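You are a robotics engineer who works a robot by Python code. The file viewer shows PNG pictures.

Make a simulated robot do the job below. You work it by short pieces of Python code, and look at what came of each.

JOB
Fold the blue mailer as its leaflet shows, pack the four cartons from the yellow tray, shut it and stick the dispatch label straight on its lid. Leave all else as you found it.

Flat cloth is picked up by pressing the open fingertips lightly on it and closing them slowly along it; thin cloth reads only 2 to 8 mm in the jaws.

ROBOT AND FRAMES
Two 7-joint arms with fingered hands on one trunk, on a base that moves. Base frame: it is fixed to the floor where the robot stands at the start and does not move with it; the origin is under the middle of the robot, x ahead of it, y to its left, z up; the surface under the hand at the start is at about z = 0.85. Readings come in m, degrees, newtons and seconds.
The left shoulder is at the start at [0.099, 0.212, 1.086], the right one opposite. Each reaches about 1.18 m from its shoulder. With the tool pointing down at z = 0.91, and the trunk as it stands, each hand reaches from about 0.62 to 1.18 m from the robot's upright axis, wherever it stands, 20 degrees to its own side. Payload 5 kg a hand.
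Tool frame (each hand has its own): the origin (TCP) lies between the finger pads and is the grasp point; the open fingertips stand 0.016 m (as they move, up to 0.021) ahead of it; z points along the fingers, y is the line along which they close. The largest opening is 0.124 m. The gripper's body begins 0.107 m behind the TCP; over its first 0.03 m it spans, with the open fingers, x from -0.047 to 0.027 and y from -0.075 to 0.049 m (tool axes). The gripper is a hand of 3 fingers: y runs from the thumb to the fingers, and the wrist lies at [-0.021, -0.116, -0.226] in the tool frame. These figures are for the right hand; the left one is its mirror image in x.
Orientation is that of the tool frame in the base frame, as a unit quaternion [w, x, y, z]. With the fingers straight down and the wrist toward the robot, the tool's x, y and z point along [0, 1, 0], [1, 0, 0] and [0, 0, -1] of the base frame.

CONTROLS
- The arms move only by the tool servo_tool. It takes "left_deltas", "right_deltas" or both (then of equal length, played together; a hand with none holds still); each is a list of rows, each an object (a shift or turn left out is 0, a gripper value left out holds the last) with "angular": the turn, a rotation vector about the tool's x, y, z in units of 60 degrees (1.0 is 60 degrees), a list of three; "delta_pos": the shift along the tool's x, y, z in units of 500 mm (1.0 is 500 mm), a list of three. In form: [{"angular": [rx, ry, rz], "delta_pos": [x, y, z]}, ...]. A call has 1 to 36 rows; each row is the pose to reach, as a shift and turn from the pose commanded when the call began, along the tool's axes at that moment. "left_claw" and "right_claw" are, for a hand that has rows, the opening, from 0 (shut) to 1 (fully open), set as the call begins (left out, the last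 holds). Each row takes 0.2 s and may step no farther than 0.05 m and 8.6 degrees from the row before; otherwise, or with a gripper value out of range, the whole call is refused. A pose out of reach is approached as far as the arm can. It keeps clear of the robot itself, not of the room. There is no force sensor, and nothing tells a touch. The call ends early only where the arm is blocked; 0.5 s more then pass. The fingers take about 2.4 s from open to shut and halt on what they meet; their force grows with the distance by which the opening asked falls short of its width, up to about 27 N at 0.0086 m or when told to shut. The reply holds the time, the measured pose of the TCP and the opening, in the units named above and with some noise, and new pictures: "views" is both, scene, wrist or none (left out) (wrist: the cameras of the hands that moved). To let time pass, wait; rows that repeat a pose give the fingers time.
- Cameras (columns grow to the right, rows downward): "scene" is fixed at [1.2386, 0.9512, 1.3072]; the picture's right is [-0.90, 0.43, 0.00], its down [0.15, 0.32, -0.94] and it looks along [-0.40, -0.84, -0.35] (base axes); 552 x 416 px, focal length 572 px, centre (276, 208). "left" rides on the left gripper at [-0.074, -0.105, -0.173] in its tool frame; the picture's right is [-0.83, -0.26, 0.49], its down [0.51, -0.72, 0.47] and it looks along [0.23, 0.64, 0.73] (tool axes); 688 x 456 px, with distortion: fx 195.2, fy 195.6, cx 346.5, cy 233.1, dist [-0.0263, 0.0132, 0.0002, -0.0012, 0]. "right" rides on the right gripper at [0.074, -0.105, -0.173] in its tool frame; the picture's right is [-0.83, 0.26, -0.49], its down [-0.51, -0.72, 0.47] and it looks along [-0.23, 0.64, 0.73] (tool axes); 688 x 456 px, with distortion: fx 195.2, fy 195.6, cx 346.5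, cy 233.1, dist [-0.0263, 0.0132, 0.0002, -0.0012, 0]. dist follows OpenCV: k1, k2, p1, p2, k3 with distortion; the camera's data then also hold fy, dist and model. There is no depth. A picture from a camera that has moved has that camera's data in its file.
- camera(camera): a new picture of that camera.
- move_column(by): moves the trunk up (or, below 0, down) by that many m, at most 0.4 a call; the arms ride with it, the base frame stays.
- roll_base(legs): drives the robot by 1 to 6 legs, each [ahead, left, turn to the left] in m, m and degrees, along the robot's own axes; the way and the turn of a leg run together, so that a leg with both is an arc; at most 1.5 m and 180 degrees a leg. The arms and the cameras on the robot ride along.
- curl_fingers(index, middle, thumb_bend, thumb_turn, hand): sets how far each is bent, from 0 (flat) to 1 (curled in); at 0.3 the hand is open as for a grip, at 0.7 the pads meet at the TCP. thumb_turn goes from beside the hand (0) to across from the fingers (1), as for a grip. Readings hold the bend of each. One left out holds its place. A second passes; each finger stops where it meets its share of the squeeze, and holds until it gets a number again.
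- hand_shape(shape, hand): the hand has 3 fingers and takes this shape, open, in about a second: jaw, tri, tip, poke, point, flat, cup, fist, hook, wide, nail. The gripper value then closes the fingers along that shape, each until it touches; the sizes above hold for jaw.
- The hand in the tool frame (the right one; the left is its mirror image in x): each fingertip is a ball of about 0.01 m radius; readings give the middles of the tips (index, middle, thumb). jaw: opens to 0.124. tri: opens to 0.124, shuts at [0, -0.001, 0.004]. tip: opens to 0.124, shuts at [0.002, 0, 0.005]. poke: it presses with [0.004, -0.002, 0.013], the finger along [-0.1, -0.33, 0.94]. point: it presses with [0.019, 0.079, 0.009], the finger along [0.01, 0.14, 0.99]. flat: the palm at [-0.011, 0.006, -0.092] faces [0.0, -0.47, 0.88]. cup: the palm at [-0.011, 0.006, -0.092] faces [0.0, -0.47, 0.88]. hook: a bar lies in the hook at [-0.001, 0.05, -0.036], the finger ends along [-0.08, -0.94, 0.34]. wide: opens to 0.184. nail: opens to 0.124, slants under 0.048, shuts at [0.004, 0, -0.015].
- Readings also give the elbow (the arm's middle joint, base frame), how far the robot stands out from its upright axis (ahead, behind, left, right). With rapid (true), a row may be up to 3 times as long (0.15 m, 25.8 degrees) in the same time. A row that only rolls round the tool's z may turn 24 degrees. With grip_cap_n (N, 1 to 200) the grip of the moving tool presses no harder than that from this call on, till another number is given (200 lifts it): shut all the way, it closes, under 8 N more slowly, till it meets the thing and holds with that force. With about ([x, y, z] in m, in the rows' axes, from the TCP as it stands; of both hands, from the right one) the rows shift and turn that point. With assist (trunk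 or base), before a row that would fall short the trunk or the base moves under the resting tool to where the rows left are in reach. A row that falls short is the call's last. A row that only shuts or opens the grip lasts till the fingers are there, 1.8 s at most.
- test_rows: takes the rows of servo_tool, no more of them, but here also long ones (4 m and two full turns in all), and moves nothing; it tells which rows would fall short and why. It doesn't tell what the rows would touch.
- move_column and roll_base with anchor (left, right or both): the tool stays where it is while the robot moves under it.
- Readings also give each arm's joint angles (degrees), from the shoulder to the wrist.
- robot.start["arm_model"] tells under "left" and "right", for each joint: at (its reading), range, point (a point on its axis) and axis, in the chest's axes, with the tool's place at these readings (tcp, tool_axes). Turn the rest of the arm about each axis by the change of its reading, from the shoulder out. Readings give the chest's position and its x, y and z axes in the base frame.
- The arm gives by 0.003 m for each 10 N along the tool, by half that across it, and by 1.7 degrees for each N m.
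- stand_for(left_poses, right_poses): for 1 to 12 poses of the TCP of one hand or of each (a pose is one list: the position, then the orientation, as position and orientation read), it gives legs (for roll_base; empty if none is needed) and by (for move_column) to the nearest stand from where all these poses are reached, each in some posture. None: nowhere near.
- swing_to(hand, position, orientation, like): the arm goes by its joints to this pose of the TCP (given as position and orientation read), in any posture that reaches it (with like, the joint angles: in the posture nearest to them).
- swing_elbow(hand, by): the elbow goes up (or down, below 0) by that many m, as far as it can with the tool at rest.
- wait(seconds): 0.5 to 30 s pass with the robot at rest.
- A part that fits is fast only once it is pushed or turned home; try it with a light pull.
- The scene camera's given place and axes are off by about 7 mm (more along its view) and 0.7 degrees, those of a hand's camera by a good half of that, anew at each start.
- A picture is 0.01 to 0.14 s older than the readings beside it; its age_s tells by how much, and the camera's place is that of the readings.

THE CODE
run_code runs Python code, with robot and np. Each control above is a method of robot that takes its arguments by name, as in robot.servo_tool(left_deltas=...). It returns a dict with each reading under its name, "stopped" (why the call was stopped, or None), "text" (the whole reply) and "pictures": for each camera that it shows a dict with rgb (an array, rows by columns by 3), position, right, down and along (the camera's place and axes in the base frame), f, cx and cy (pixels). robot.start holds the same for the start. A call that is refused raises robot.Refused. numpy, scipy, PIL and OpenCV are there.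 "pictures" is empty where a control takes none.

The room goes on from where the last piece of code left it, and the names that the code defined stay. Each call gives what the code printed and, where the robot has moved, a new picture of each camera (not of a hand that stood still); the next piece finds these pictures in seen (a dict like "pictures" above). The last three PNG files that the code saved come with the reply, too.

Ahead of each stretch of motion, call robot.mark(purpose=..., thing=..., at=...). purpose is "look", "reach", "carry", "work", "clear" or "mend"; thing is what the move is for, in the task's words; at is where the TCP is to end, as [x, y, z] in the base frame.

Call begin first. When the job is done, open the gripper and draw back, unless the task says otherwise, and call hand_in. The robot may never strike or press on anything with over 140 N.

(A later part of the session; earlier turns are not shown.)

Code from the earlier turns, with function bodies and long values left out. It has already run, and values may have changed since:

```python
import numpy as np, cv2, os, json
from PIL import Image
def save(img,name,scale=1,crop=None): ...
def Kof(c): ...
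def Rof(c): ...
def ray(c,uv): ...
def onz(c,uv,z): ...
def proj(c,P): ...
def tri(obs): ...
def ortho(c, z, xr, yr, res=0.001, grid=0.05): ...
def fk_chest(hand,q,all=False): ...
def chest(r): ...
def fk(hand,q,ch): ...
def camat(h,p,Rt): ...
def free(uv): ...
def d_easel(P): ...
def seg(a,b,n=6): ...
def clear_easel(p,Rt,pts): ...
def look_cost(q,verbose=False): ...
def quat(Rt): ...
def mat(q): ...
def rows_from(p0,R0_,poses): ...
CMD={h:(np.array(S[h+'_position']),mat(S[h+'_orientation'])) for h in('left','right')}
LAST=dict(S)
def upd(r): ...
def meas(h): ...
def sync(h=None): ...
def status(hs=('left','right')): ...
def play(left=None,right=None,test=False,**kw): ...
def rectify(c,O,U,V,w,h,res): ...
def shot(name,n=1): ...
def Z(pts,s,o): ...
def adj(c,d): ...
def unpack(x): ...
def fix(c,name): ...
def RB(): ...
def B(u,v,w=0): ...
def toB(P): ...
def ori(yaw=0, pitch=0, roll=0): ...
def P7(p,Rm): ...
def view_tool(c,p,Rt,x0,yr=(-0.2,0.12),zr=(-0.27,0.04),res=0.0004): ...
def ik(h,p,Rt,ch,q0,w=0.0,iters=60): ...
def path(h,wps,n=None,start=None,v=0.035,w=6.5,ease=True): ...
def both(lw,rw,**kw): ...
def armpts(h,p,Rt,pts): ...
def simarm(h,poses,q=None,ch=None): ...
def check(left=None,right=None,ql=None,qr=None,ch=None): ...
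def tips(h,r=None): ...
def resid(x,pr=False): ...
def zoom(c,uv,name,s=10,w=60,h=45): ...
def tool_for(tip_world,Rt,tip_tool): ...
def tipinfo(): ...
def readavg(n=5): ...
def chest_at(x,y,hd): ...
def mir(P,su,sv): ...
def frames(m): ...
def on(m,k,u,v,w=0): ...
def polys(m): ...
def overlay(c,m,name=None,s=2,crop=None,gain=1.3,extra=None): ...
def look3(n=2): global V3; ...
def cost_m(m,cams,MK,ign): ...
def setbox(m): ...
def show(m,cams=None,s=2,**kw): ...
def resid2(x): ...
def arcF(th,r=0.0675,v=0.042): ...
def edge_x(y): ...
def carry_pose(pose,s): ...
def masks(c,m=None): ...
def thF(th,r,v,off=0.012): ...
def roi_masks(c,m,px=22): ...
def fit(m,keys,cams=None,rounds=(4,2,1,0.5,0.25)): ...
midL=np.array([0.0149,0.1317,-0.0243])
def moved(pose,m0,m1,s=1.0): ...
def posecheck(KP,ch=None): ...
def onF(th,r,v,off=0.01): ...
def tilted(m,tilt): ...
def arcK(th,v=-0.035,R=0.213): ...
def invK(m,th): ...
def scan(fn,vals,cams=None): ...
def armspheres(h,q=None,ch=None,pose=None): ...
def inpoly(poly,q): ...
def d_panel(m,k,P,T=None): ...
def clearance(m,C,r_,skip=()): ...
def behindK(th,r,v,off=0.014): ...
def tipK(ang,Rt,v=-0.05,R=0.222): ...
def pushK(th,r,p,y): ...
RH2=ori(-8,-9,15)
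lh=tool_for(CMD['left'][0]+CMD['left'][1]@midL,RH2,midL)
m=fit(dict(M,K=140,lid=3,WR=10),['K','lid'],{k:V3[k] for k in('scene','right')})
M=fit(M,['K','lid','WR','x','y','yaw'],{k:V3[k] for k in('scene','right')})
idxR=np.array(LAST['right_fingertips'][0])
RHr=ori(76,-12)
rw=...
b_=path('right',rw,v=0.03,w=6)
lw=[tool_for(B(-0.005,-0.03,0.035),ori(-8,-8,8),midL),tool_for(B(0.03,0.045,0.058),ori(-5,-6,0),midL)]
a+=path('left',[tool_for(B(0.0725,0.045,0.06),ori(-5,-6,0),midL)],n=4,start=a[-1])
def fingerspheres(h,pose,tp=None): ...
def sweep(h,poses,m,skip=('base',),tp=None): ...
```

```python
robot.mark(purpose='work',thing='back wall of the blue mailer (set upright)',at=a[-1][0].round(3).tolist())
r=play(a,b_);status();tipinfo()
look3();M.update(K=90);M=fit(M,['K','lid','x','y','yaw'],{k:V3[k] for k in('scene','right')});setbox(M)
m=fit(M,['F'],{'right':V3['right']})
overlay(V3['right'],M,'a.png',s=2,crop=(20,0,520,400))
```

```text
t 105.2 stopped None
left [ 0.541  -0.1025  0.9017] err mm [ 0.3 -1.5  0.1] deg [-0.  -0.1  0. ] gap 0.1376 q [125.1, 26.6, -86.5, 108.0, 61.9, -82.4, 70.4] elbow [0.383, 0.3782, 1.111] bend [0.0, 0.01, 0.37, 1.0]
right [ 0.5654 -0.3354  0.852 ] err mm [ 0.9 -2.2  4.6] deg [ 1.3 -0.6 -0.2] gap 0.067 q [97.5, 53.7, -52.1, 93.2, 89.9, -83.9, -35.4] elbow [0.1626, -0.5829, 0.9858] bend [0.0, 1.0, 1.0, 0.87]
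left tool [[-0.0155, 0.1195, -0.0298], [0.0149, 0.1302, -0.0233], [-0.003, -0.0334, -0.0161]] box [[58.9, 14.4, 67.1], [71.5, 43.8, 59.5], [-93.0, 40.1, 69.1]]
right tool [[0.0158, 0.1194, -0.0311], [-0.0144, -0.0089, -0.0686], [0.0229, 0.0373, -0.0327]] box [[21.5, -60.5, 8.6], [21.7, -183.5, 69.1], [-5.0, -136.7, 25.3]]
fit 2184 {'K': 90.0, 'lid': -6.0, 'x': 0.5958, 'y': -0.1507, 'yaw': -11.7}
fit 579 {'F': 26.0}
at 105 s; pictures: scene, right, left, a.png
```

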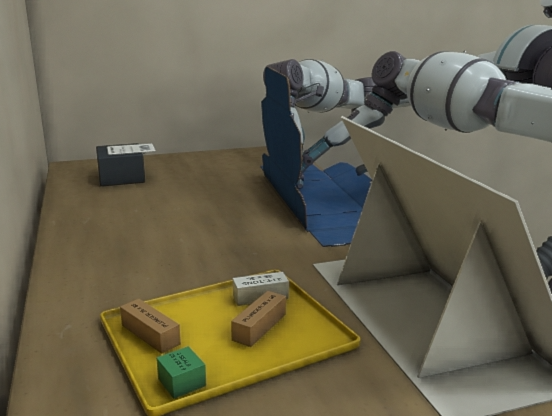

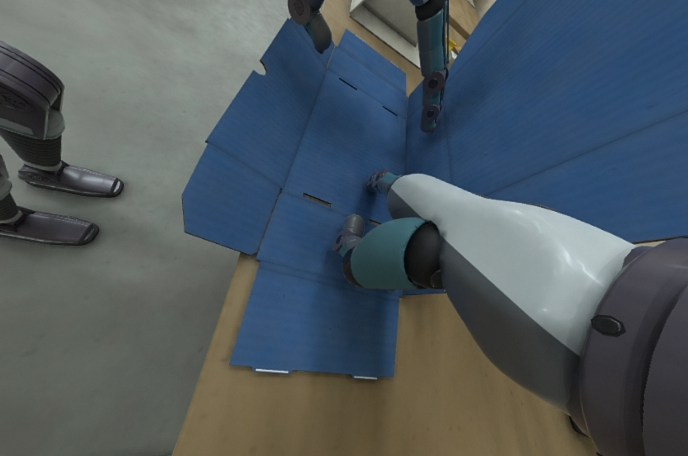

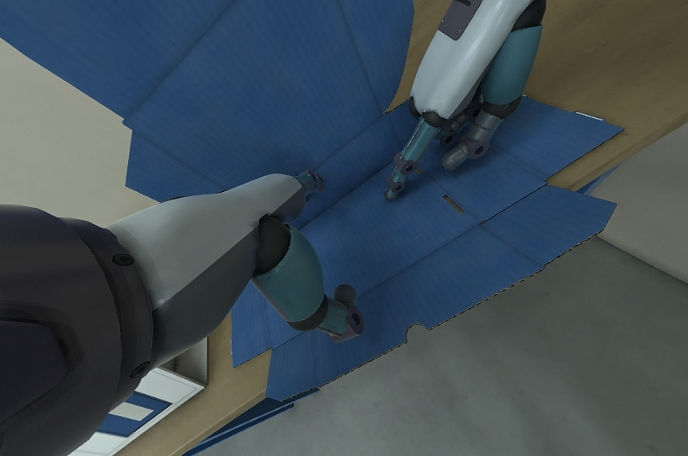

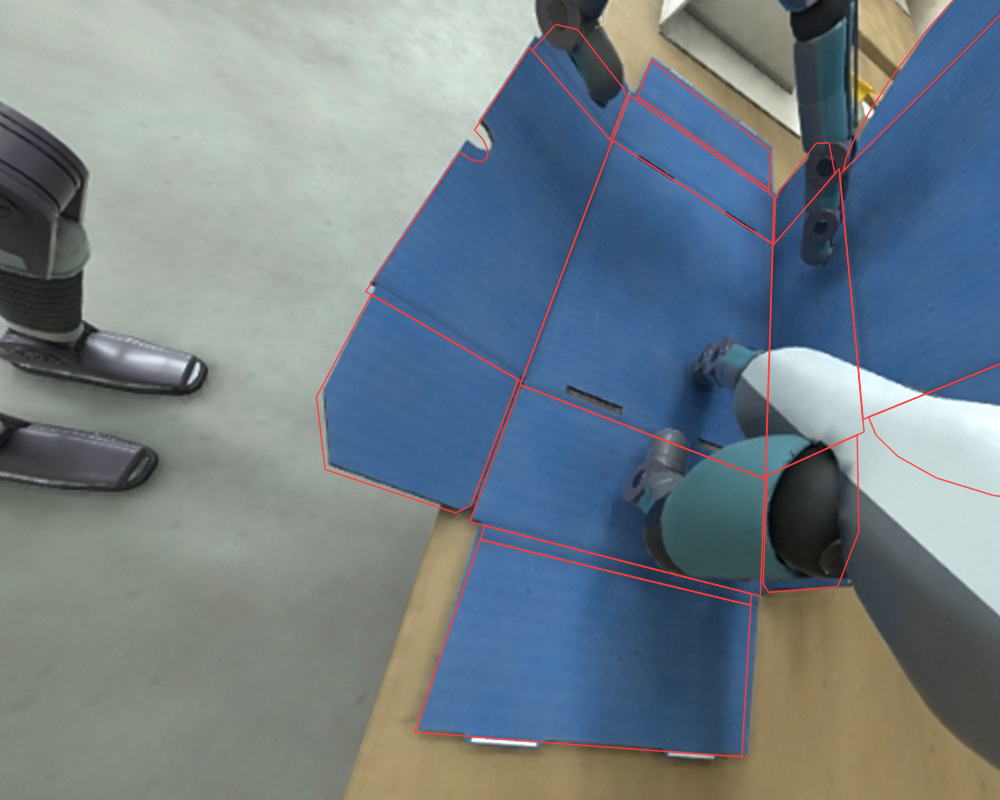

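```python
M['F']=24.
thL=np.array(LAST['left_fingertips'][2])
lw=[tool_for(B(-0.15,0.02,0.075),ori(-8,0),thL),tool_for(B(-0.19,-0.02,0.035),ori(-12,10),thL),tool_for(B(-0.172,-0.04,0.002),ori(-12,15),thL),tool_for(thF(17,0.057,-0.042),ori(-12,15),thL)]
a=path('left',lw,v=0.026,w=5)
n0=len(a)
ths=[26,37,49,62,75,88,101,114,126,137,146,151]
a+=[tool_for(thF(t,0.057,-0.042),ori(-12,np.interp(t,[20,50,75,100,125,150],[15,22,30,38,45,48])),thL) for t in ths]
b_=path('right',[(CMD['right'][0]-[0,0,0.004],CMD['right'][1])],n=2)
check(a,b_);sweep('left',a,[M]*n0+[dict(M,F=max(24,t-4)) for t in ths]);play(a,b_,test=True);
```

```text
left n 21 err 0.0 margin 17 easel 0.197 @ 9 wall 0.613 table -0.139 q end [ 79.  17. -58. 116. -16. -63.  55.] elbow [0.27 0.31 0.78]
right n 21 err 0.0 margin 32 easel 0.421 @ 0 wall 0.147 table 0.075 q end [103.  55. -61.  93.  92. -80. -35.] elbow [ 0.16 -0.59  1.01]
arm-arm 0.035 @ 14
left [(0.017, 'K', 18), (0.035, 'K', 18), (0.036, 'F', 19), (0.035, 'F', 19), (0.035, 'F', 19), (0.029, 'F', 19), (0.022, 'F', 22), (0.008, 'F', 22), (-0.002, 'F', 22), (-0.002, 'F', 19), (-0.004, 'F', 19), (-0.004, 'F', 19), (-0.004, 'F', 19), (-0.004, 'F', 19), (-0.004, 'F', 19), (-0.004, 'F', 19), (-0.004, 'F', 19), (-0.004, 'F', 19), (-0.004, 'F', 19), (-0.004, 'F', 19), (-0.004, 'F', 19)]
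every row is in reach
left fingertips at the last pose, as now bent (base frame): [[0.631, -0.234, 1.012], [0.655, -0.21, 1.016], [0.552, -0.185, 0.89]]
right fingertips at the last pose, as now bent (base frame): [[0.601, -0.216, 0.85], [0.579, -0.335, 0.914], [0.562, -0.285, 0.87]]
at 105 s; pictures: scene
```

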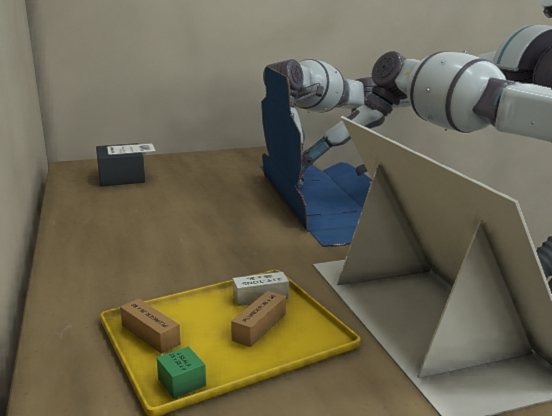

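```python
robot.mark(purpose='work',thing='front wall of the blue mailer',at=a[-1][0].round(3).tolist())
r=play(a,b_);status();tipinfo()
look3();m=fit(dict(M,F=135),['x','y','yaw','F'],{k:V3[k] for k in('scene','right')})
overlay(V3['right'],m,'a.png',s=2,crop=(100,0,520,400))
```

```text
t 109.9 stopped None
left [ 0.5798 -0.1964  0.9075] err mm [-4.6 -0.8  3.3] deg [ 0.   0.2 -0.3] gap 0.1378 q [115.9, 24.1, -97.5, 116.2, -9.1, -72.7, 94.9] elbow [0.3847, 0.359, 1.0275] bend [0.0, 0.0, 0.38, 1.0]
right [ 0.5657 -0.3337  0.8494] err mm [ 1.2 -0.5  6. ] deg [ 1.4 -0.7 -0.9] gap 0.0688 q [97.4, 53.8, -52.0, 93.4, 89.6, -83.4, -34.6] elbow [0.1604, -0.5834, 0.9856] bend [0.0, 1.0, 1.0, 0.87]
left tool [[-0.0155, 0.1195, -0.0298], [0.0156, 0.1318, -0.0234], [-0.0025, -0.0333, -0.0168]] box [[47.3, -75.4, 164.0], [66.6, -47.8, 168.8], [-40.9, -43.0, 42.1]]
right tool [[0.0172, 0.1204, -0.0329], [-0.0144, -0.0089, -0.0686], [0.0229, 0.0373, -0.0327]] box [[21.2, -60.4, 7.9], [22.5, -185.1, 66.5], [-4.2, -138.3, 22.8]]
fit 1695 {'x': 0.6025, 'y': -0.1495, 'yaw': -11.9, 'F': 135.0}
at 110 s; pictures: scene, left, a.png
```

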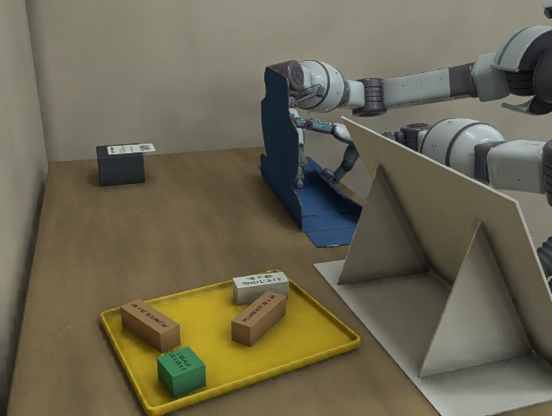

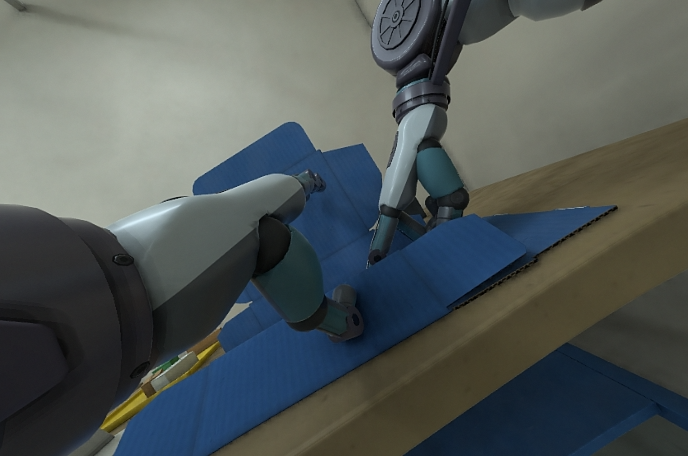

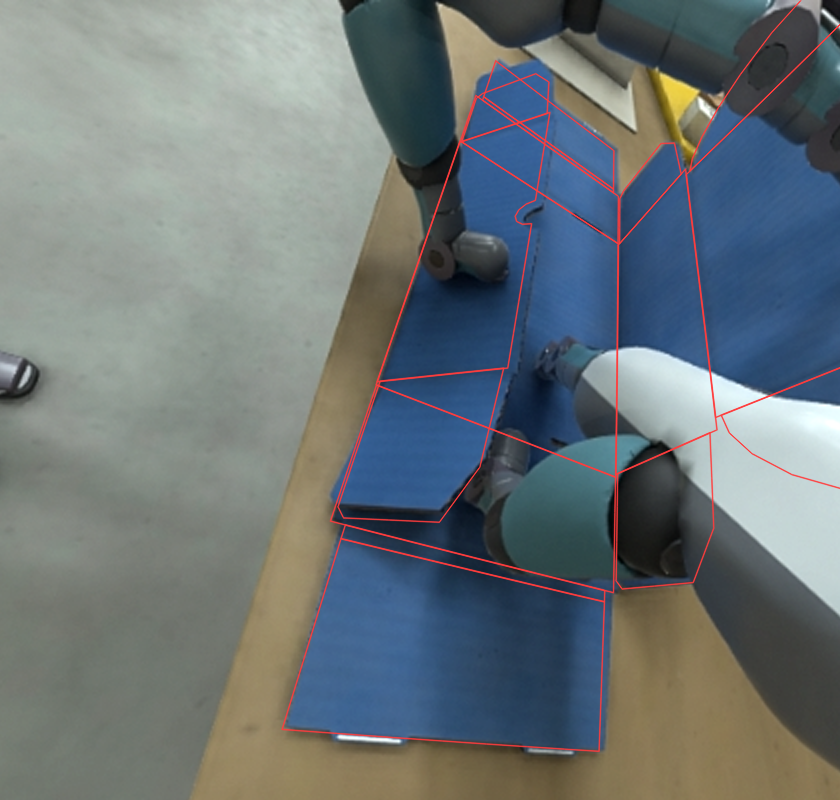

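```python
M.update(x=m['x'],y=m['y'],yaw=m['yaw']);setbox(M)
a=[tool_for(thF(t,0.057,-0.042),ori(-12,np.interp(t,[20,50,75,100,125,150],[15,22,30,38,45,48])),thL) for t in (143,130,115,100,86,74)]
robot.mark(purpose='clear',thing='front wall of the blue mailer',at=a[-1][0].round(3).tolist())
r=play(a);status()
look3();M=fit(dict(M,F=92),['x','y','yaw','F','eFR','eFL','K','lid'],V3);setbox(M)
overlay(V3['right'],M,'a.png',s=2,crop=(100,0,520,400))
```

```text
t 111.6 stopped None
left [ 0.523  -0.1812  0.9042] err mm [-0.7 -0.5 -1.8] deg [ 0.  -0.3 -0.1] gap 0.1374 q [120.9, 24.5, -94.6, 122.0, 16.2, -77.2, 88.0] elbow [0.3917, 0.3638, 1.072] bend [0.0, 0.0, 0.37, 1.0]
right [ 0.566  -0.3338  0.8478] err mm [ 1.5 -0.6  4.4] deg [ 1.6 -0.7 -0.5] gap 0.0692 q [97.2, 53.9, -51.9, 93.3, 89.9, -83.3, -35.1] elbow [0.1633, -0.5811, 0.9847] bend [0.0, 1.0, 1.0, 0.87]
fit 2624 {'x': 0.606, 'y': -0.1515, 'yaw': -12.3, 'F': 95.0, 'eFR': 3.0, 'eFL': -4.0, 'K': 89.0, 'lid': 1.0}
at 112 s; pictures: scene, left, a.png
```

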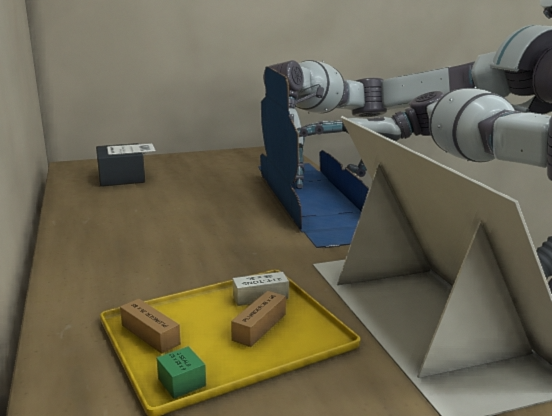

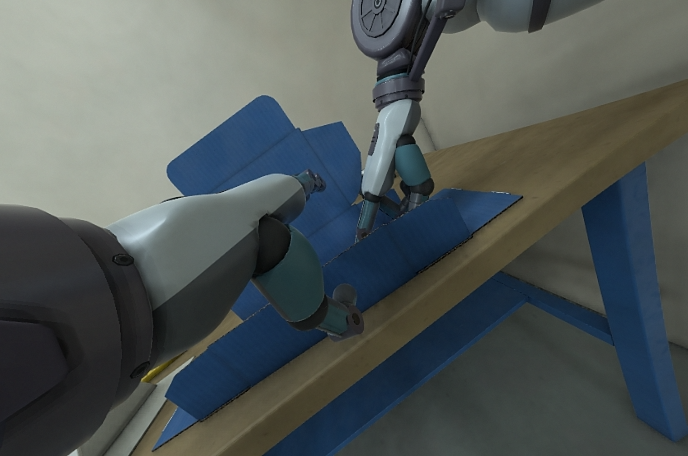

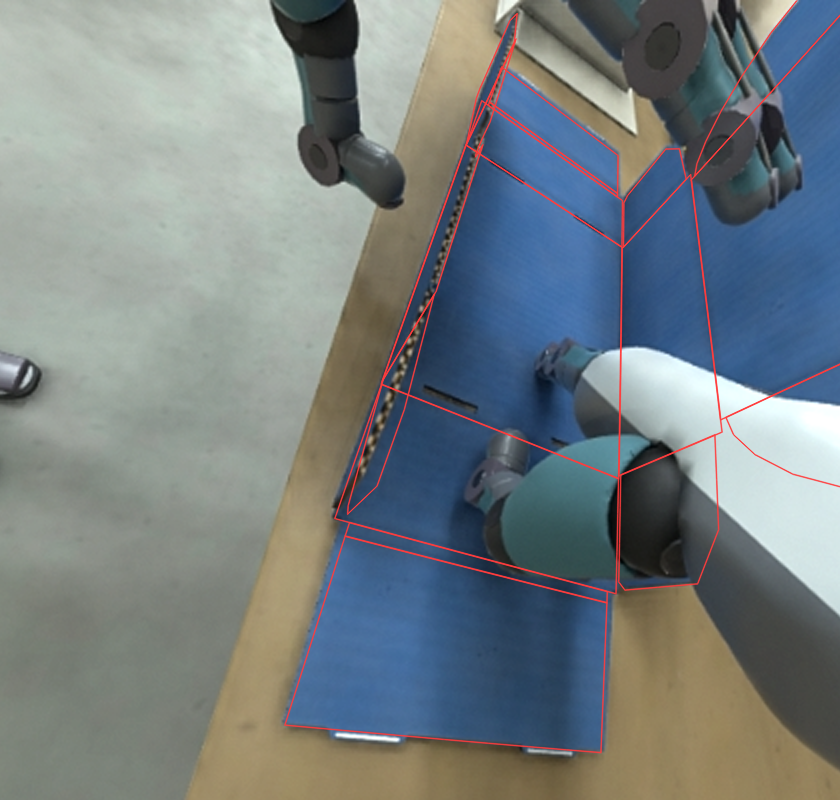

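```python
M.update(eFR=0.,eFL=0.,F=93.,x=0.6035,y=-0.1505,yaw=-12.1,K=88.,lid=-2.);setbox(M)
ptL=np.array([-0.0189,0.078,0.0]);tuL=np.array([-0.0229,0.0373,-0.0327]);tuR=np.array([0.0229,0.0373,-0.0327])
l0=tool_for(B(-0.05,0.085,0.135),ori(-40,5),ptL)
pl,Rl=CMD['left']
a=path('left',[(pl+RB()@np.array([-0.025,0.03,0.045]),ori(-16,22)),l0],v=0.035,w=7)
check(a);sweep('left',a,M)
robot.mark(purpose='reach',thing='blue mailer (draw it to the table edge)',at=l0[0].round(3).tolist())
r=play(a)
r=robot.hand_shape(shape='point',hand='left');upd(r);status(('left',));tipinfo()
```

```text
left n 8 err 0.0 margin 19 easel 0.166 @ 7 wall 0.634 table 0.086 q end [111.  44. -61. 115.  75. -71.  19.] elbow [0.31 0.51 1.04]
arm-arm 0.047 @ 0
left [(0.03, 'F', 19), (0.045, 'F', 19), (0.057, 'F', 19), (0.067, 'F', 19), (0.071, 'lid', 18), (0.072, 'lid', 18), (0.07, 'lid', 18), (0.067, 'lid', 18)]
t 115.3 stopped None
left [0.5382 0.0134 0.9796] err mm [-1.4 -2.6 -0.6] deg [-0.2 -0.   0.1] gap 0.0 q [133.0, 48.3, -88.6, 114.9, 82.7, -54.7, 23.0] elbow [0.2949, 0.5359, 1.1542] bend [0.25, 0.98, 1.0, 0.66]
left tool [[-0.019, 0.0833, -0.0027], [0.0142, -0.0089, -0.0642], [-0.0242, 0.0409, -0.0329]] box [[-47.0, 78.9, 137.8], [-100.3, 166.9, 190.7], [-84.8, 103.8, 164.1]]
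right tool [[0.0163, 0.1217, -0.033], [-0.0144, -0.0089, -0.0686], [0.0229, 0.0373, -0.0327]] box [[14.5, -60.6, 7.0], [16.5, -186.6, 65.2], [-10.9, -140.1, 21.6]]
at 115 s; pictures: scene, left
```

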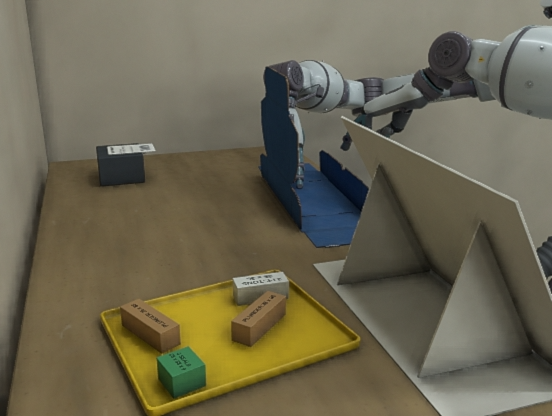

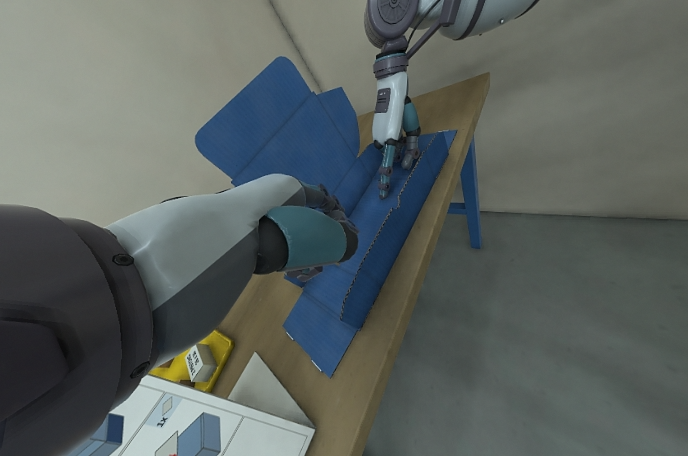

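```python
idxR=np.array([0.016,0.119,-0.030])
M1=dict(M,x=0.5405,y=-0.145,yaw=-8.0)
RLp=ori(-96,0);RRp=ori(96,-14)
lw=[tool_for(B(-0.035,0.075,0.08),ori(-75,0),ptL),tool_for(B(-0.045,0.075,0.025),RLp,ptL),tool_for(B(-0.069,0.075,0.02),RLp,ptL)]
rw=[tool_for(B(0.005,-0.062,0.022),ori(80,-13),idxR),tool_for(B(-0.045,-0.07,0.022),RRp,idxR),tool_for(B(-0.069,-0.07,0.02),RRp,idxR)]
a,b_=both(lw,rw,v=0.025,w=7);n0=len(a)
ss=np.linspace(0,1,8)[1:];ss=ss-0.5*np.sin(2*np.pi*ss)/(2*np.pi)
a+=[moved(lw[-1],M,M1,s) for s in ss];b_+=[moved(rw[-1],M,M1,s) for s in ss]
check(a,b_);sweep('left',a[:n0],M,tp=[ptL,[0.0144,-0.009,-0.0686],tuL]);sweep('right',b_[:n0],M)
```

```text
left n 17 err 0.0 margin 30 easel 0.015 @ 8 wall 0.767 table 0.064 q end [105.  38. -64. 100. 101. -78. -43.] elbow [0.33 0.47 0.99]
right n 17 err 0.0 margin 27 easel 0.415 @ 4 wall 0.116 table 0.079 q end [105.  62. -63. 105. 101. -87. -50.] elbow [ 0.12 -0.62  1.04]
arm-arm 0.143 @ 11
left [(0.057, 'F', 17), (0.054, 'F', 17), (0.049, 'F', 17), (0.042, 'F', 17), (0.035, 'F', 17), (0.031, 'F', 17), (0.023, 'F', 19), (0.023, 'F', 19), (0.018, 'eFL', 19), (-0.001, 'eFL', 19)]
right [(0.015, 'SR', 19), (0.026, 'SR', 19), (0.033, 'SR', 19), (0.034, 'SR', 19), (0.034, 'SR', 19), (0.034, 'eFR', 19), (0.026, 'F', 20), (0.018, 'F', 17), (0.008, 'F', 17), (-0.001, 'F', 17)]
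at 115 s; pictures: none, as the robot has not moved
```

```python
RLp=ori(-88,0)
lw=[tool_for(B(-0.04,0.06,0.08),ori(-70,0),ptL),tool_for(B(-0.05,0.045,0.025),RLp,ptL),tool_for(B(-0.063,0.045,0.02),RLp,ptL)]
a,b_=both(lw,rw,v=0.025,w=7);n0=len(a)
a+=[moved(lw[-1],M,M1,s) for s in ss];b_+=[moved(rw[-1],M,M1,s) for s in ss]
check(a,b_)
robot.mark(purpose='carry',thing='blue mailer (to the table edge)',at=b_[-1][0].round(3).tolist())
r=play(a,b_);status()
look3();M.update(x=M1['x'],y=M1['y'],yaw=M1['yaw']);M=fit(M,['x','y','yaw'],V3);setbox(M);tipinfo()
overlay(V3['right'],M,'a.png',s=2,crop=(60,0,520,420))
```

```text
left n 16 err 0.0 margin 32 easel 0.048 @ 7 wall 0.739 table 0.059 q end [104.  37. -64. 103.  96. -75. -32.] elbow [0.33 0.47 0.98]
right n 16 err 0.0 margin 27 easel 0.415 @ 4 wall 0.116 table 0.079 q end [105.  62. -63. 105. 101. -87. -50.] elbow [ 0.12 -0.62  1.04]
arm-arm 0.116 @ 10
t 119.7 stopped None
left [ 0.5125 -0.0153  0.8697] err mm [ 1.2  0.8 -2.3] deg [ 0.1  0.1 -0.1] gap 0.0 q [122.4, 40.7, -87.4, 103.3, 108.4, -59.8, -35.2] elbow [0.3338, 0.4863, 1.0873] bend [0.28, 1.0, 1.0, 0.87]
right [ 0.4734 -0.3271  0.8738] err mm [-0.7  0.8  2.1] deg [-0.3 -0.2 -0. ] gap 0.0662 q [97.5, 59.1, -51.6, 105.1, 97.4, -92.0, -48.9] elbow [0.1301, -0.607, 0.9964] bend [0.0, 1.0, 1.0, 0.87]
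fit 10948 {'x': 0.5365, 'y': -0.144, 'yaw': -8.4}
left tool [[-0.0196, 0.0784, -0.0002], [0.0141, -0.0088, -0.0692], [-0.0227, 0.0369, -0.0332]] box [[-58.9, 44.7, 17.8], [-28.7, 133.1, 86.9], [-63.7, 86.0, 50.9]]
right tool [[0.0163, 0.118, -0.0303], [-0.0144, -0.0089, -0.0686], [0.0229, 0.0373, -0.0327]] box [[-65.4, -71.1, 22.1], [-22.6, -180.6, 90.5], [-63.4, -149.0, 44.2]]
at 120 s; pictures: scene, right, left, a.png
```

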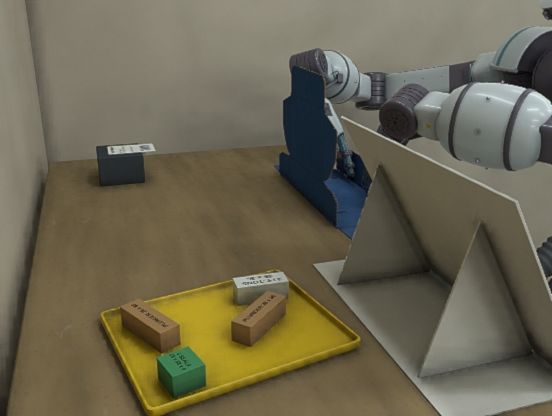

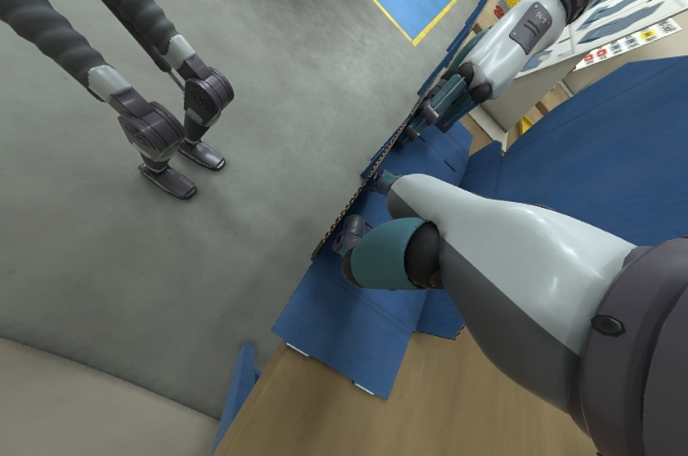

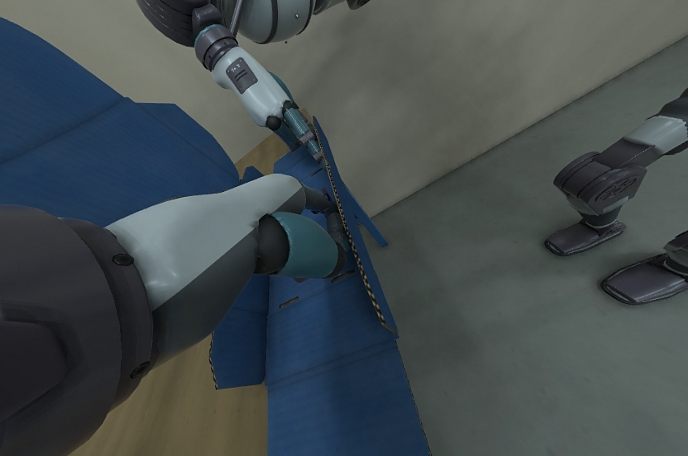

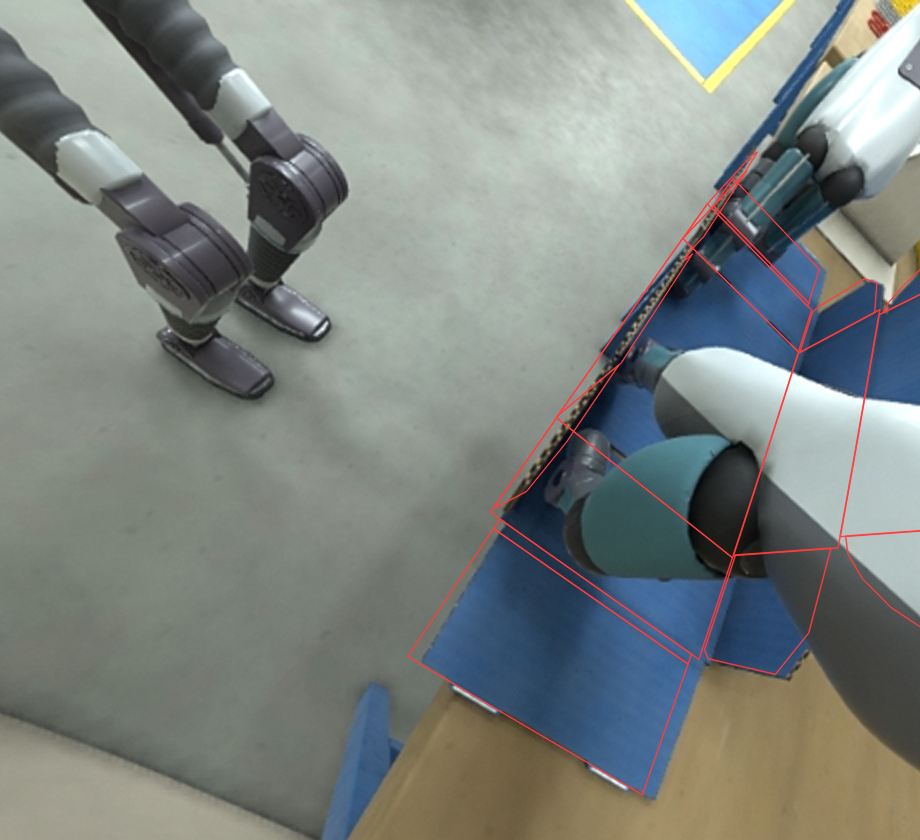

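```python
RAYS={}
def allrays(name,c):
    if name not in RAYS:
        H,W=c['rgb'].shape[:2];uu,vv=np.meshgrid(np.arange(W)+0.5,np.arange(H)+0.5)
        RAYS[name]=(ray(c,np.c_[uu.ravel(),vv.ravel()])@Rof(c)).reshape(H,W,3).astype(np.float32)
    return RAYS[name]@Rof(c).T.astype(np.float32)
def masks2(name,c):
    blue,wood=masks(c);D=allrays(name,c);o=c['position']
    ign=np.zeros(blue.shape,bool)
    for h in('left','right'):
        C,r_=armspheres(h);C2,r2=fingerspheres(h,meas(h));C=np.r_[C,C2];r_=np.r_[r_,r2]
        for P,rr in zip(C,r_):
            d=P-o;L=np.linalg.norm(d)
            if L<0.03: continue
            ign|=(D@(d/L))>np.cos(np.arcsin(min(0.95,(rr*1.25+0.012)/L)))
    if name=='scene':
        im=np.zeros(blue.shape,np.uint8);cv2.fillPoly(im,[np.array([(338,112),(552,200),(552,416),(335,290),(368,185)],np.int32)],1);ign|=im>0
    t=(0.85-o[2])/np.minimum(D[...,2],-1e-3);X=o[0]+D[...,0]*t;Y=o[1]+D[...,1]*t
    off=(X<0.509+0.14*Y+0.004)&(D[...,2]<0)
    bl=cv2.dilate(blue.astype(np.uint8),np.ones((3,3),np.uint8))>0
    hsv=cv2.cvtColor(c['rgb'],cv2.COLOR_RGB2HSV)
    bg=(~bl&~ign&(hsv[...,2]>55))|(wood&~ign)|wood
    return blue&~off,bg
def fit(m,keys,cams=None,rounds=(4,2,1,0.5,0.25),px=25):
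    cams=cams or V3;MK={}
    for k,c in cams.items():
        bl,bg=masks2(k,c);MK[k]=(bl&roi_masks(c,m,px)[0],bg)
    m=dict(m)
    step={k:(0.001 if k in('x','y','z') else 0.4 if k in('yaw','pitch','roll') else 2.0) for k in keys}
    best=cost_m(m,cams,MK,None)
    for sc_ in rounds:
        for it in range(12):
            imp=False
            for k in keys:
                for sg in(1,-1):
                    ok=False
                    while True:
                        t=dict(m);t[k]+=sg*sc_*step[k];c_=cost_m(t,cams,MK,None)
                        if c_<best-0.5: best=c_;m=t;imp=ok=True
                        else: break
                    if ok: break
            if not imp: break
    print('fit',round(best),{k:round(float(m[k]),4 if k in('x','y','z') else 1) for k in keys});return m
M=fit(M,['x','y','yaw','F','K','lid']);setbox(M)
def pair(m,name='a.png',cl=(150,0,560,456),cr=(130,0,540,456),s=1.5):
    Image.fromarray(np.concatenate([overlay(V3['left'],m,None,s,cl),overlay(V3['right'],m,None,s,cr)],1)).save(name)
pair(M)
```

```text
fit 3140 {'x': 0.546, 'y': -0.1442, 'yaw': -8.8, 'F': 173.0, 'K': 88.0, 'lid': 5.0}
at 120 s; pictures: a.png
```

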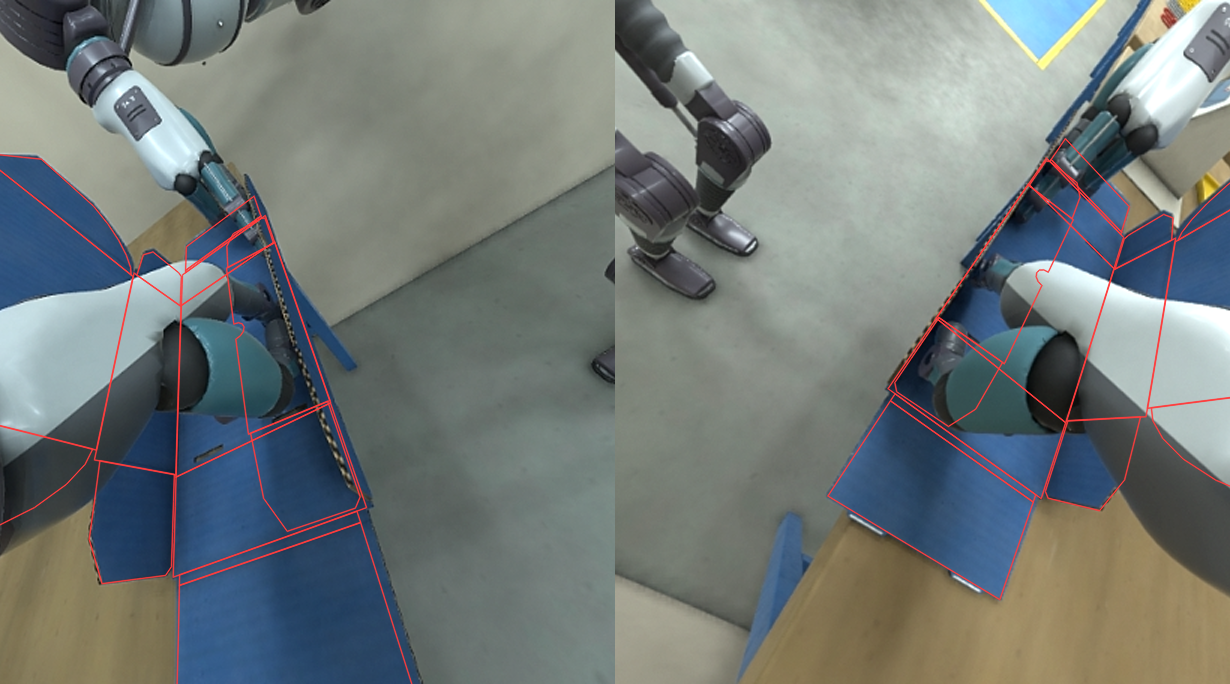

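```python
M.update(x=0.5435,yaw=-8.7,F=92.,lid=0.);setbox(M)
def earpt(su,sv,ang,r=0.060,off=0.0125,h=0.022):
    # su=-1 front, +1 back; sv=+1 left, -1 right
    t=np.radians(ang);d=np.array([-su*np.sin(t),sv*np.cos(t)]);n=np.array([su*np.cos(t),sv*np.sin(t)])
    p=np.array([su*0.0802,sv*0.1173])+r*d+off*n;return B(p[0],p[1],h)
RHr=ori(80,-12)
b_=path('right',[tool_for(B(-0.03,-0.055,0.026),ori(88,-13),idxR),tool_for(B(0.012,-0.04,0.02),RHr,idxR),tool_for(B(0.015,-0.04,-0.004),RHr,idxR)],v=0.022)
Re=ori(-82,10)
lw=[tool_for(B(-0.045,0.10,0.026),ori(-82,4),ptL),tool_for(B(-0.052,0.20,0.026),ori(-76,8),ptL),tool_for(B(-0.085,0.218,0.024),ori(-76,8),ptL),tool_for(B(-0.104,0.20,0.022),ori(-78,10),ptL),tool_for(earpt(-1,1,-6),ori(-80,10),ptL)]
a=path('left',lw,v=0.035);n0=len(a)
angs=[5,20,38,57,76,95,113,128,138,141]
a+=[tool_for(earpt(-1,1,t),Re,ptL) for t in angs]
tpL=[ptL,[0.0144,-0.009,-0.0686],tuL]
print(len(b_),n0);check(a,b_);sweep('left',a,[M]*n0+[dict(M,eFL=t) for t in angs],tp=tpL)
```

```text
5 8
left n 18 err 0.0 margin 32 easel 0.035 @ 11 wall 0.761 table 0.014 q end [ 96.  41. -55. 102.  98. -70. -37.] elbow [0.29 0.49 0.94]
right n 18 err 0.0 margin 26 easel 0.395 @ 3 wall 0.124 table 0.089 q end [103.  57. -62. 100.  94. -81. -36.] elbow [ 0.15 -0.6   1.01]
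arm-arm 0.132 @ 0
left [(0.005, 'F', 19), (0.013, 'eFL', 19), (0.01, 'eFL', 19), (0.014, 'eFL', 19), (0.016, 'IL', 17), (0.016, 'eFL', 17), (0.013, 'eFL', 17), (0.007, 'eFL', 17), (0.001, 'eFL', 17), (0.001, 'eFL', 17), (0.001, 'eFL', 17), (0.001, 'eFL', 17), (0.0, 'eFL', 17), (0.0, 'eFL', 17), (-0.0, 'eFL', 17), (-0.0, 'eFL', 17), (-0.0, 'eFL', 17), (-0.001, 'eFL', 17)]
at 120 s; pictures: none, as the robot has not moved
```

```python
a+=[tool_for(earpt(-1,1,t),Re,ptL) for t in (132,112,92,74)]
robot.mark(purpose='work',thing='front-left ear of the blue mailer',at=a[-1][0].round(3).tolist())
r=play(a,b_);status()
look3();M['eFL']=90.;M=fit(M,['x','y','yaw']);setbox(M);pair(M)
```

```text
t 124.5 stopped None
left [0.5605 0.0792 0.8588] err mm [ 0.8 -1.2 -1.7] deg [-0.2 -0.   0.1] gap 0.1192 q [115.4, 50.9, -82.3, 98.8, 118.0, -56.5, -49.9] elbow [0.2761, 0.5518, 1.0562] bend [0.28, 1.0, 1.0, 0.87]
right [ 0.5279 -0.3066  0.8496] err mm [-0.2  0.8  6.2] deg [ 1.4 -0.6 -0. ] gap 0.0685 q [96.2, 55.4, -52.3, 99.8, 92.0, -83.9, -36.5] elbow [0.1484, -0.5943, 0.9834] bend [0.0, 1.0, 1.0, 0.87]
fit 7311 {'x': 0.5435, 'y': -0.144, 'yaw': -8.8}
at 124 s; pictures: scene, right, left, a.png
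```

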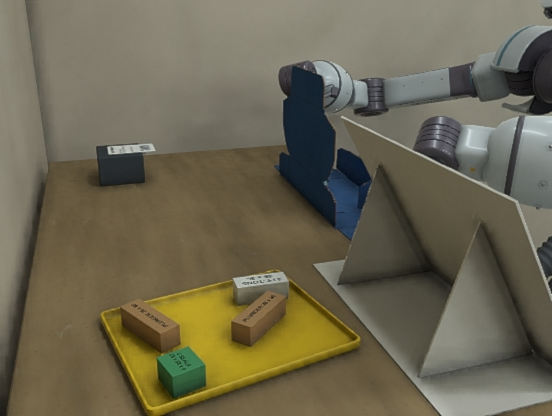

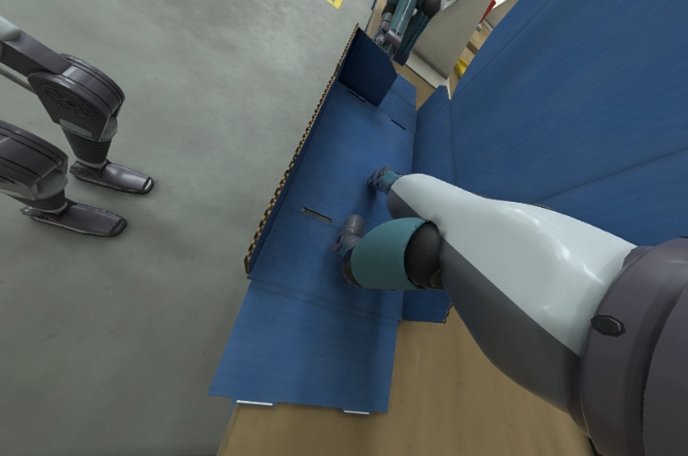

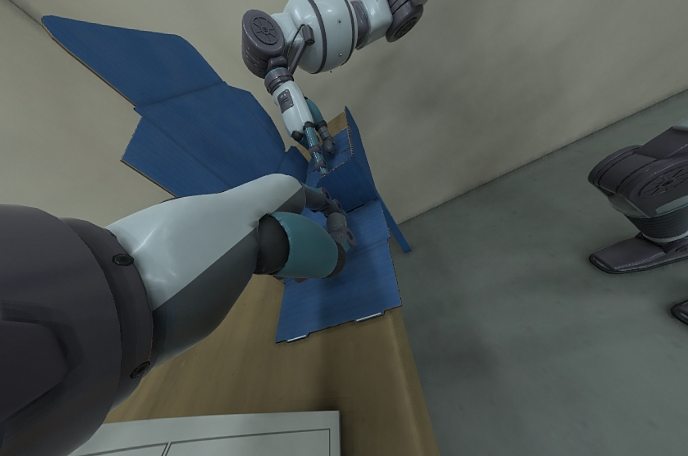

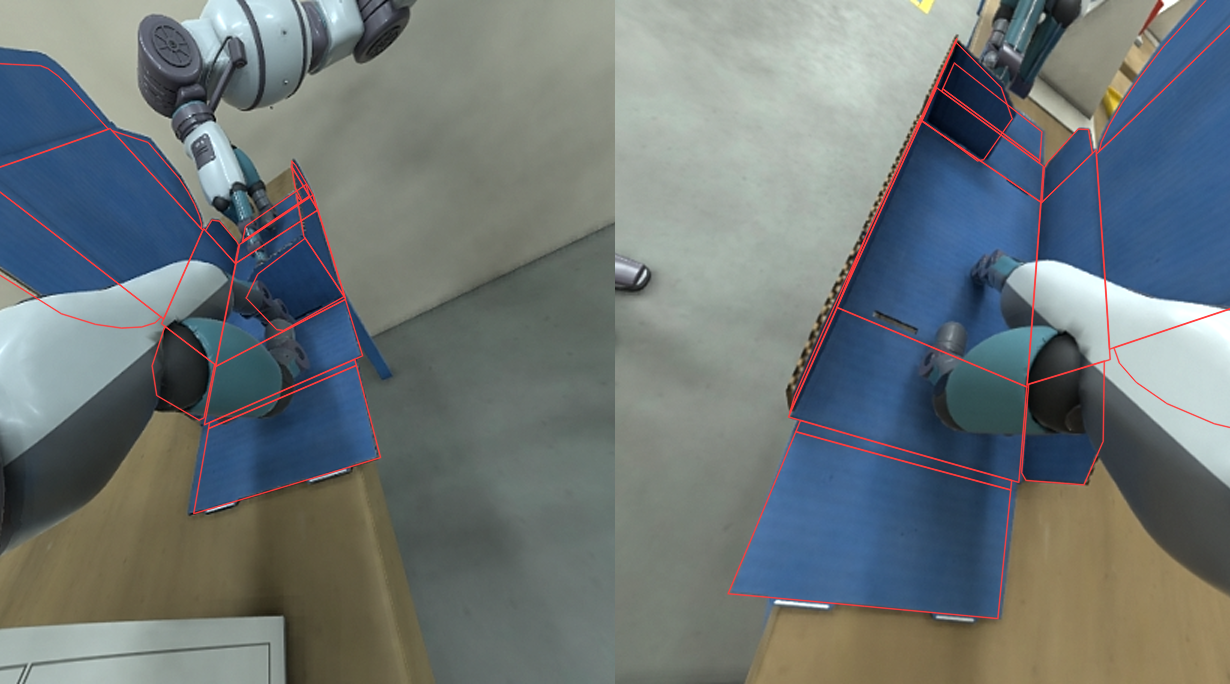

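```python
M.update(eFL=93.,F=90.)
lw=[tool_for(B(0.02,0.195,0.026),ori(-66,8),ptL),tool_for(B(0.075,0.222,0.024),ori(-58,8),ptL),tool_for(B(0.104,0.207,0.024),ori(-58,8),ptL),tool_for(earpt(1,1,-6,0.063),ori(-60,8),ptL)]
a=path('left',lw,v=0.035);n0=len(a)
angs=[5,20,38,57,76,95,113,127,136,139]
a+=[tool_for(earpt(1,1,t,np.interp(t,[0,90],[0.063,0.059])),ori(np.interp(t,[0,110],[-60,-75]),8),ptL) for t in angs]
a+=[tool_for(earpt(1,1,t,0.059),ori(-75,8),ptL) for t in (130,112,92,72)]
check(a);sweep('left',a,[M]*n0+[dict(M,eKL=t) for t in angs]+[dict(M,eKL=t) for t in(130,112,92,92)],tp=tpL)
sweep('left',a,M,skip=('base','eKL','SL','IL','PL'),tp=tpL)
```

```text
left n 21 err 0.0 margin 43 easel -0.017 @ 4 wall 0.783 table 0.024 q end [ 97.  42. -53.  94.  97. -71. -38.] elbow [0.29 0.51 0.95]
arm-arm 0.137 @ 16
left [(0.014, 'SL', 17), (0.016, 'SL', 17), (0.016, 'SL', 17), (0.015, 'IL', 17), (0.018, 'eKL', 17), (0.012, 'eKL', 17), (0.005, 'eKL', 20), (-0.001, 'eKL', 17), (-0.001, 'eKL', 17), (-0.0, 'eKL', 17), (-0.0, 'eKL', 17), (-0.0, 'eKL', 17), (0.0, 'eKL', 17), (0.0, 'eKL', 17), (0.001, 'eKL', 17), (0.001, 'eKL', 17), (0.001, 'eKL', 17), (0.001, 'eKL', 17), (0.0, 'eKL', 17), (0.0, 'eKL', 17), (0.012, 'SL', 17)]
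left [(0.031, 'eFL', 17), (0.046, 'eFL', 17), (0.069, 'eFL', 17), (0.084, 'WL', 20), (0.079, 'WL', 20), (0.063, 'WL', 13), (0.044, 'WL', 13), (0.049, 'WL', 13), (0.053, 'WL', 20), (0.053, 'K', 17), (0.05, 'WL', 14), (0.032, 'eFL', 17), (0.017, 'eFL', 17), (0.018, 'eFL', 17), (0.014, 'eFL', 19), (0.013, 'eFL', 19), (0.013, 'eFL', 19), (0.013, 'eFL', 19), (0.017, 'eFL', 17), (0.019, 'eFL', 17), (0.036, 'eFL', 17)]
at 124 s; pictures: none, as the robot has not moved
```

```python
lw=[tool_for(B(0.02,0.185,0.036),ori(-58,3),ptL),tool_for(B(0.072,0.214,0.04),ori(-38,-3),ptL),tool_for(B(0.102,0.204,0.04),ori(-38,-3),ptL),tool_for(earpt(1,1,-6,0.063,h=0.038),ori(-40,-3),ptL)]
a=path('left',lw,v=0.035);n0=len(a)
a+=[tool_for(earpt(1,1,t,np.interp(t,[0,90],[0.063,0.059]),h=np.interp(t,[0,90],[0.038,0.026])),ori(np.interp(t,[0,30,113],[-41,-47,-75]),np.interp(t,[0,100],[-3,7])),ptL) for t in angs]
a+=[tool_for(earpt(1,1,t,0.059,h=0.026),ori(-75,7),ptL) for t in (130,112,92,72)]
check(a);sweep('left',a,[M]*n0+[dict(M,eKL=t) for t in angs]+[dict(M,eKL=t) for t in(130,112,92,92)],tp=tpL)
sweep('left',a,M,skip=('base','eKL','SL','IL','PL'),tp=tpL)
```

```text
left n 24 err 0.0 margin 38 easel 0.019 @ 23 wall 0.783 table 0.032 q end [ 98.  42. -54.  94.  97. -72. -38.] elbow [0.29 0.51 0.96]
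arm-arm 0.136 @ 19
left [(0.015, 'SL', 17), (0.018, 'SL', 17), (0.021, 'SL', 17), (0.024, 'SL', 17), (0.027, 'SL', 17), (0.029, 'eKL', 17), (0.017, 'eKL', 17), (0.011, 'eKL', 17), (0.01, 'eKL', 17), (0.005, 'eKL', 17), (-0.001, 'eKL', 17), (-0.001, 'eKL', 17), (-0.001, 'eKL', 17), (-0.0, 'eKL', 17), (-0.0, 'eKL', 17), (0.0, 'eKL', 17), (0.0, 'eKL', 17), (0.001, 'eKL', 17), (0.001, 'eKL', 17), (0.001, 'eKL', 17), (0.001, 'eKL', 17), (0.0, 'eKL', 17), (0.0, 'eKL', 17), (0.016, 'SL', 17)]
left [(0.025, 'eFL', 17), (0.033, 'eFL', 17), (0.043, 'eFL', 17), (0.055, 'eFL', 17), (0.07, 'eFL', 17), (0.066, 'WL', 20), (0.061, 'WL', 20), (0.055, 'WL', 13), (0.039, 'WL', 13), (0.018, 'WL', 13), (0.025, 'WL', 13), (0.037, 'WL', 13), (0.046, 'WL', 20), (0.047, 'WL', 14), (0.032, 'eFL', 17), (0.017, 'eFL', 17), (0.018, 'eFL', 17), (0.014, 'eFL', 19), (0.012, 'eFL', 19), (0.013, 'eFL', 19), (0.013, 'eFL', 19), (0.017, 'eFL', 17), (0.019, 'eFL', 17), (0.036, 'WL', 14)]
at 124 s; pictures: none, as the robot has not moved
```

```python
a[-1]=tool_for(earpt(1,1,72,0.056,h=0.03),ori(-66,5),ptL);a[-2]=tool_for(earpt(1,1,92,0.058,h=0.027),ori(-71,6),ptL)
robot.mark(purpose='work',thing='back-left ear of the blue mailer',at=a[-1][0].round(3).tolist())
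r=play(a);status()
look3();M['eKL']=90.;M=fit(M,['x','y','yaw']);setbox(M)
Image.fromarray(np.concatenate([overlay(V3['left'],M,None,4,(250,120,410,280)),overlay(V3['right'],M,None,4,(320,10,480,170),gain=1.8)],1)).save('a.png')
```

```text
t 129.8 stopped None
left [0.5952 0.0746 0.8741] err mm [ 1.  -1.4 -1.1] deg [0.  0.1 0.2] gap 0.0 q [122.2, 49.8, -87.8, 99.9, 106.0, -51.6, -27.2] elbow [0.2905, 0.5465, 1.0882] bend [0.28, 1.0, 0.99, 0.87]
right [ 0.5276 -0.3067  0.848 ] err mm [-0.5  0.7  4.6] deg [ 0.6 -0.2 -0. ] gap 0.0732 q [96.7, 55.2, -52.6, 99.9, 91.4, -84.6, -36.0] elbow [0.1523, -0.5907, 0.9806] bend [0.0, 1.0, 1.0, 0.87]
fit 20568 {'x': 0.5135, 'y': -0.199, 'yaw': 8.4}
at 130 s; pictures: scene, right, left, a.png
```

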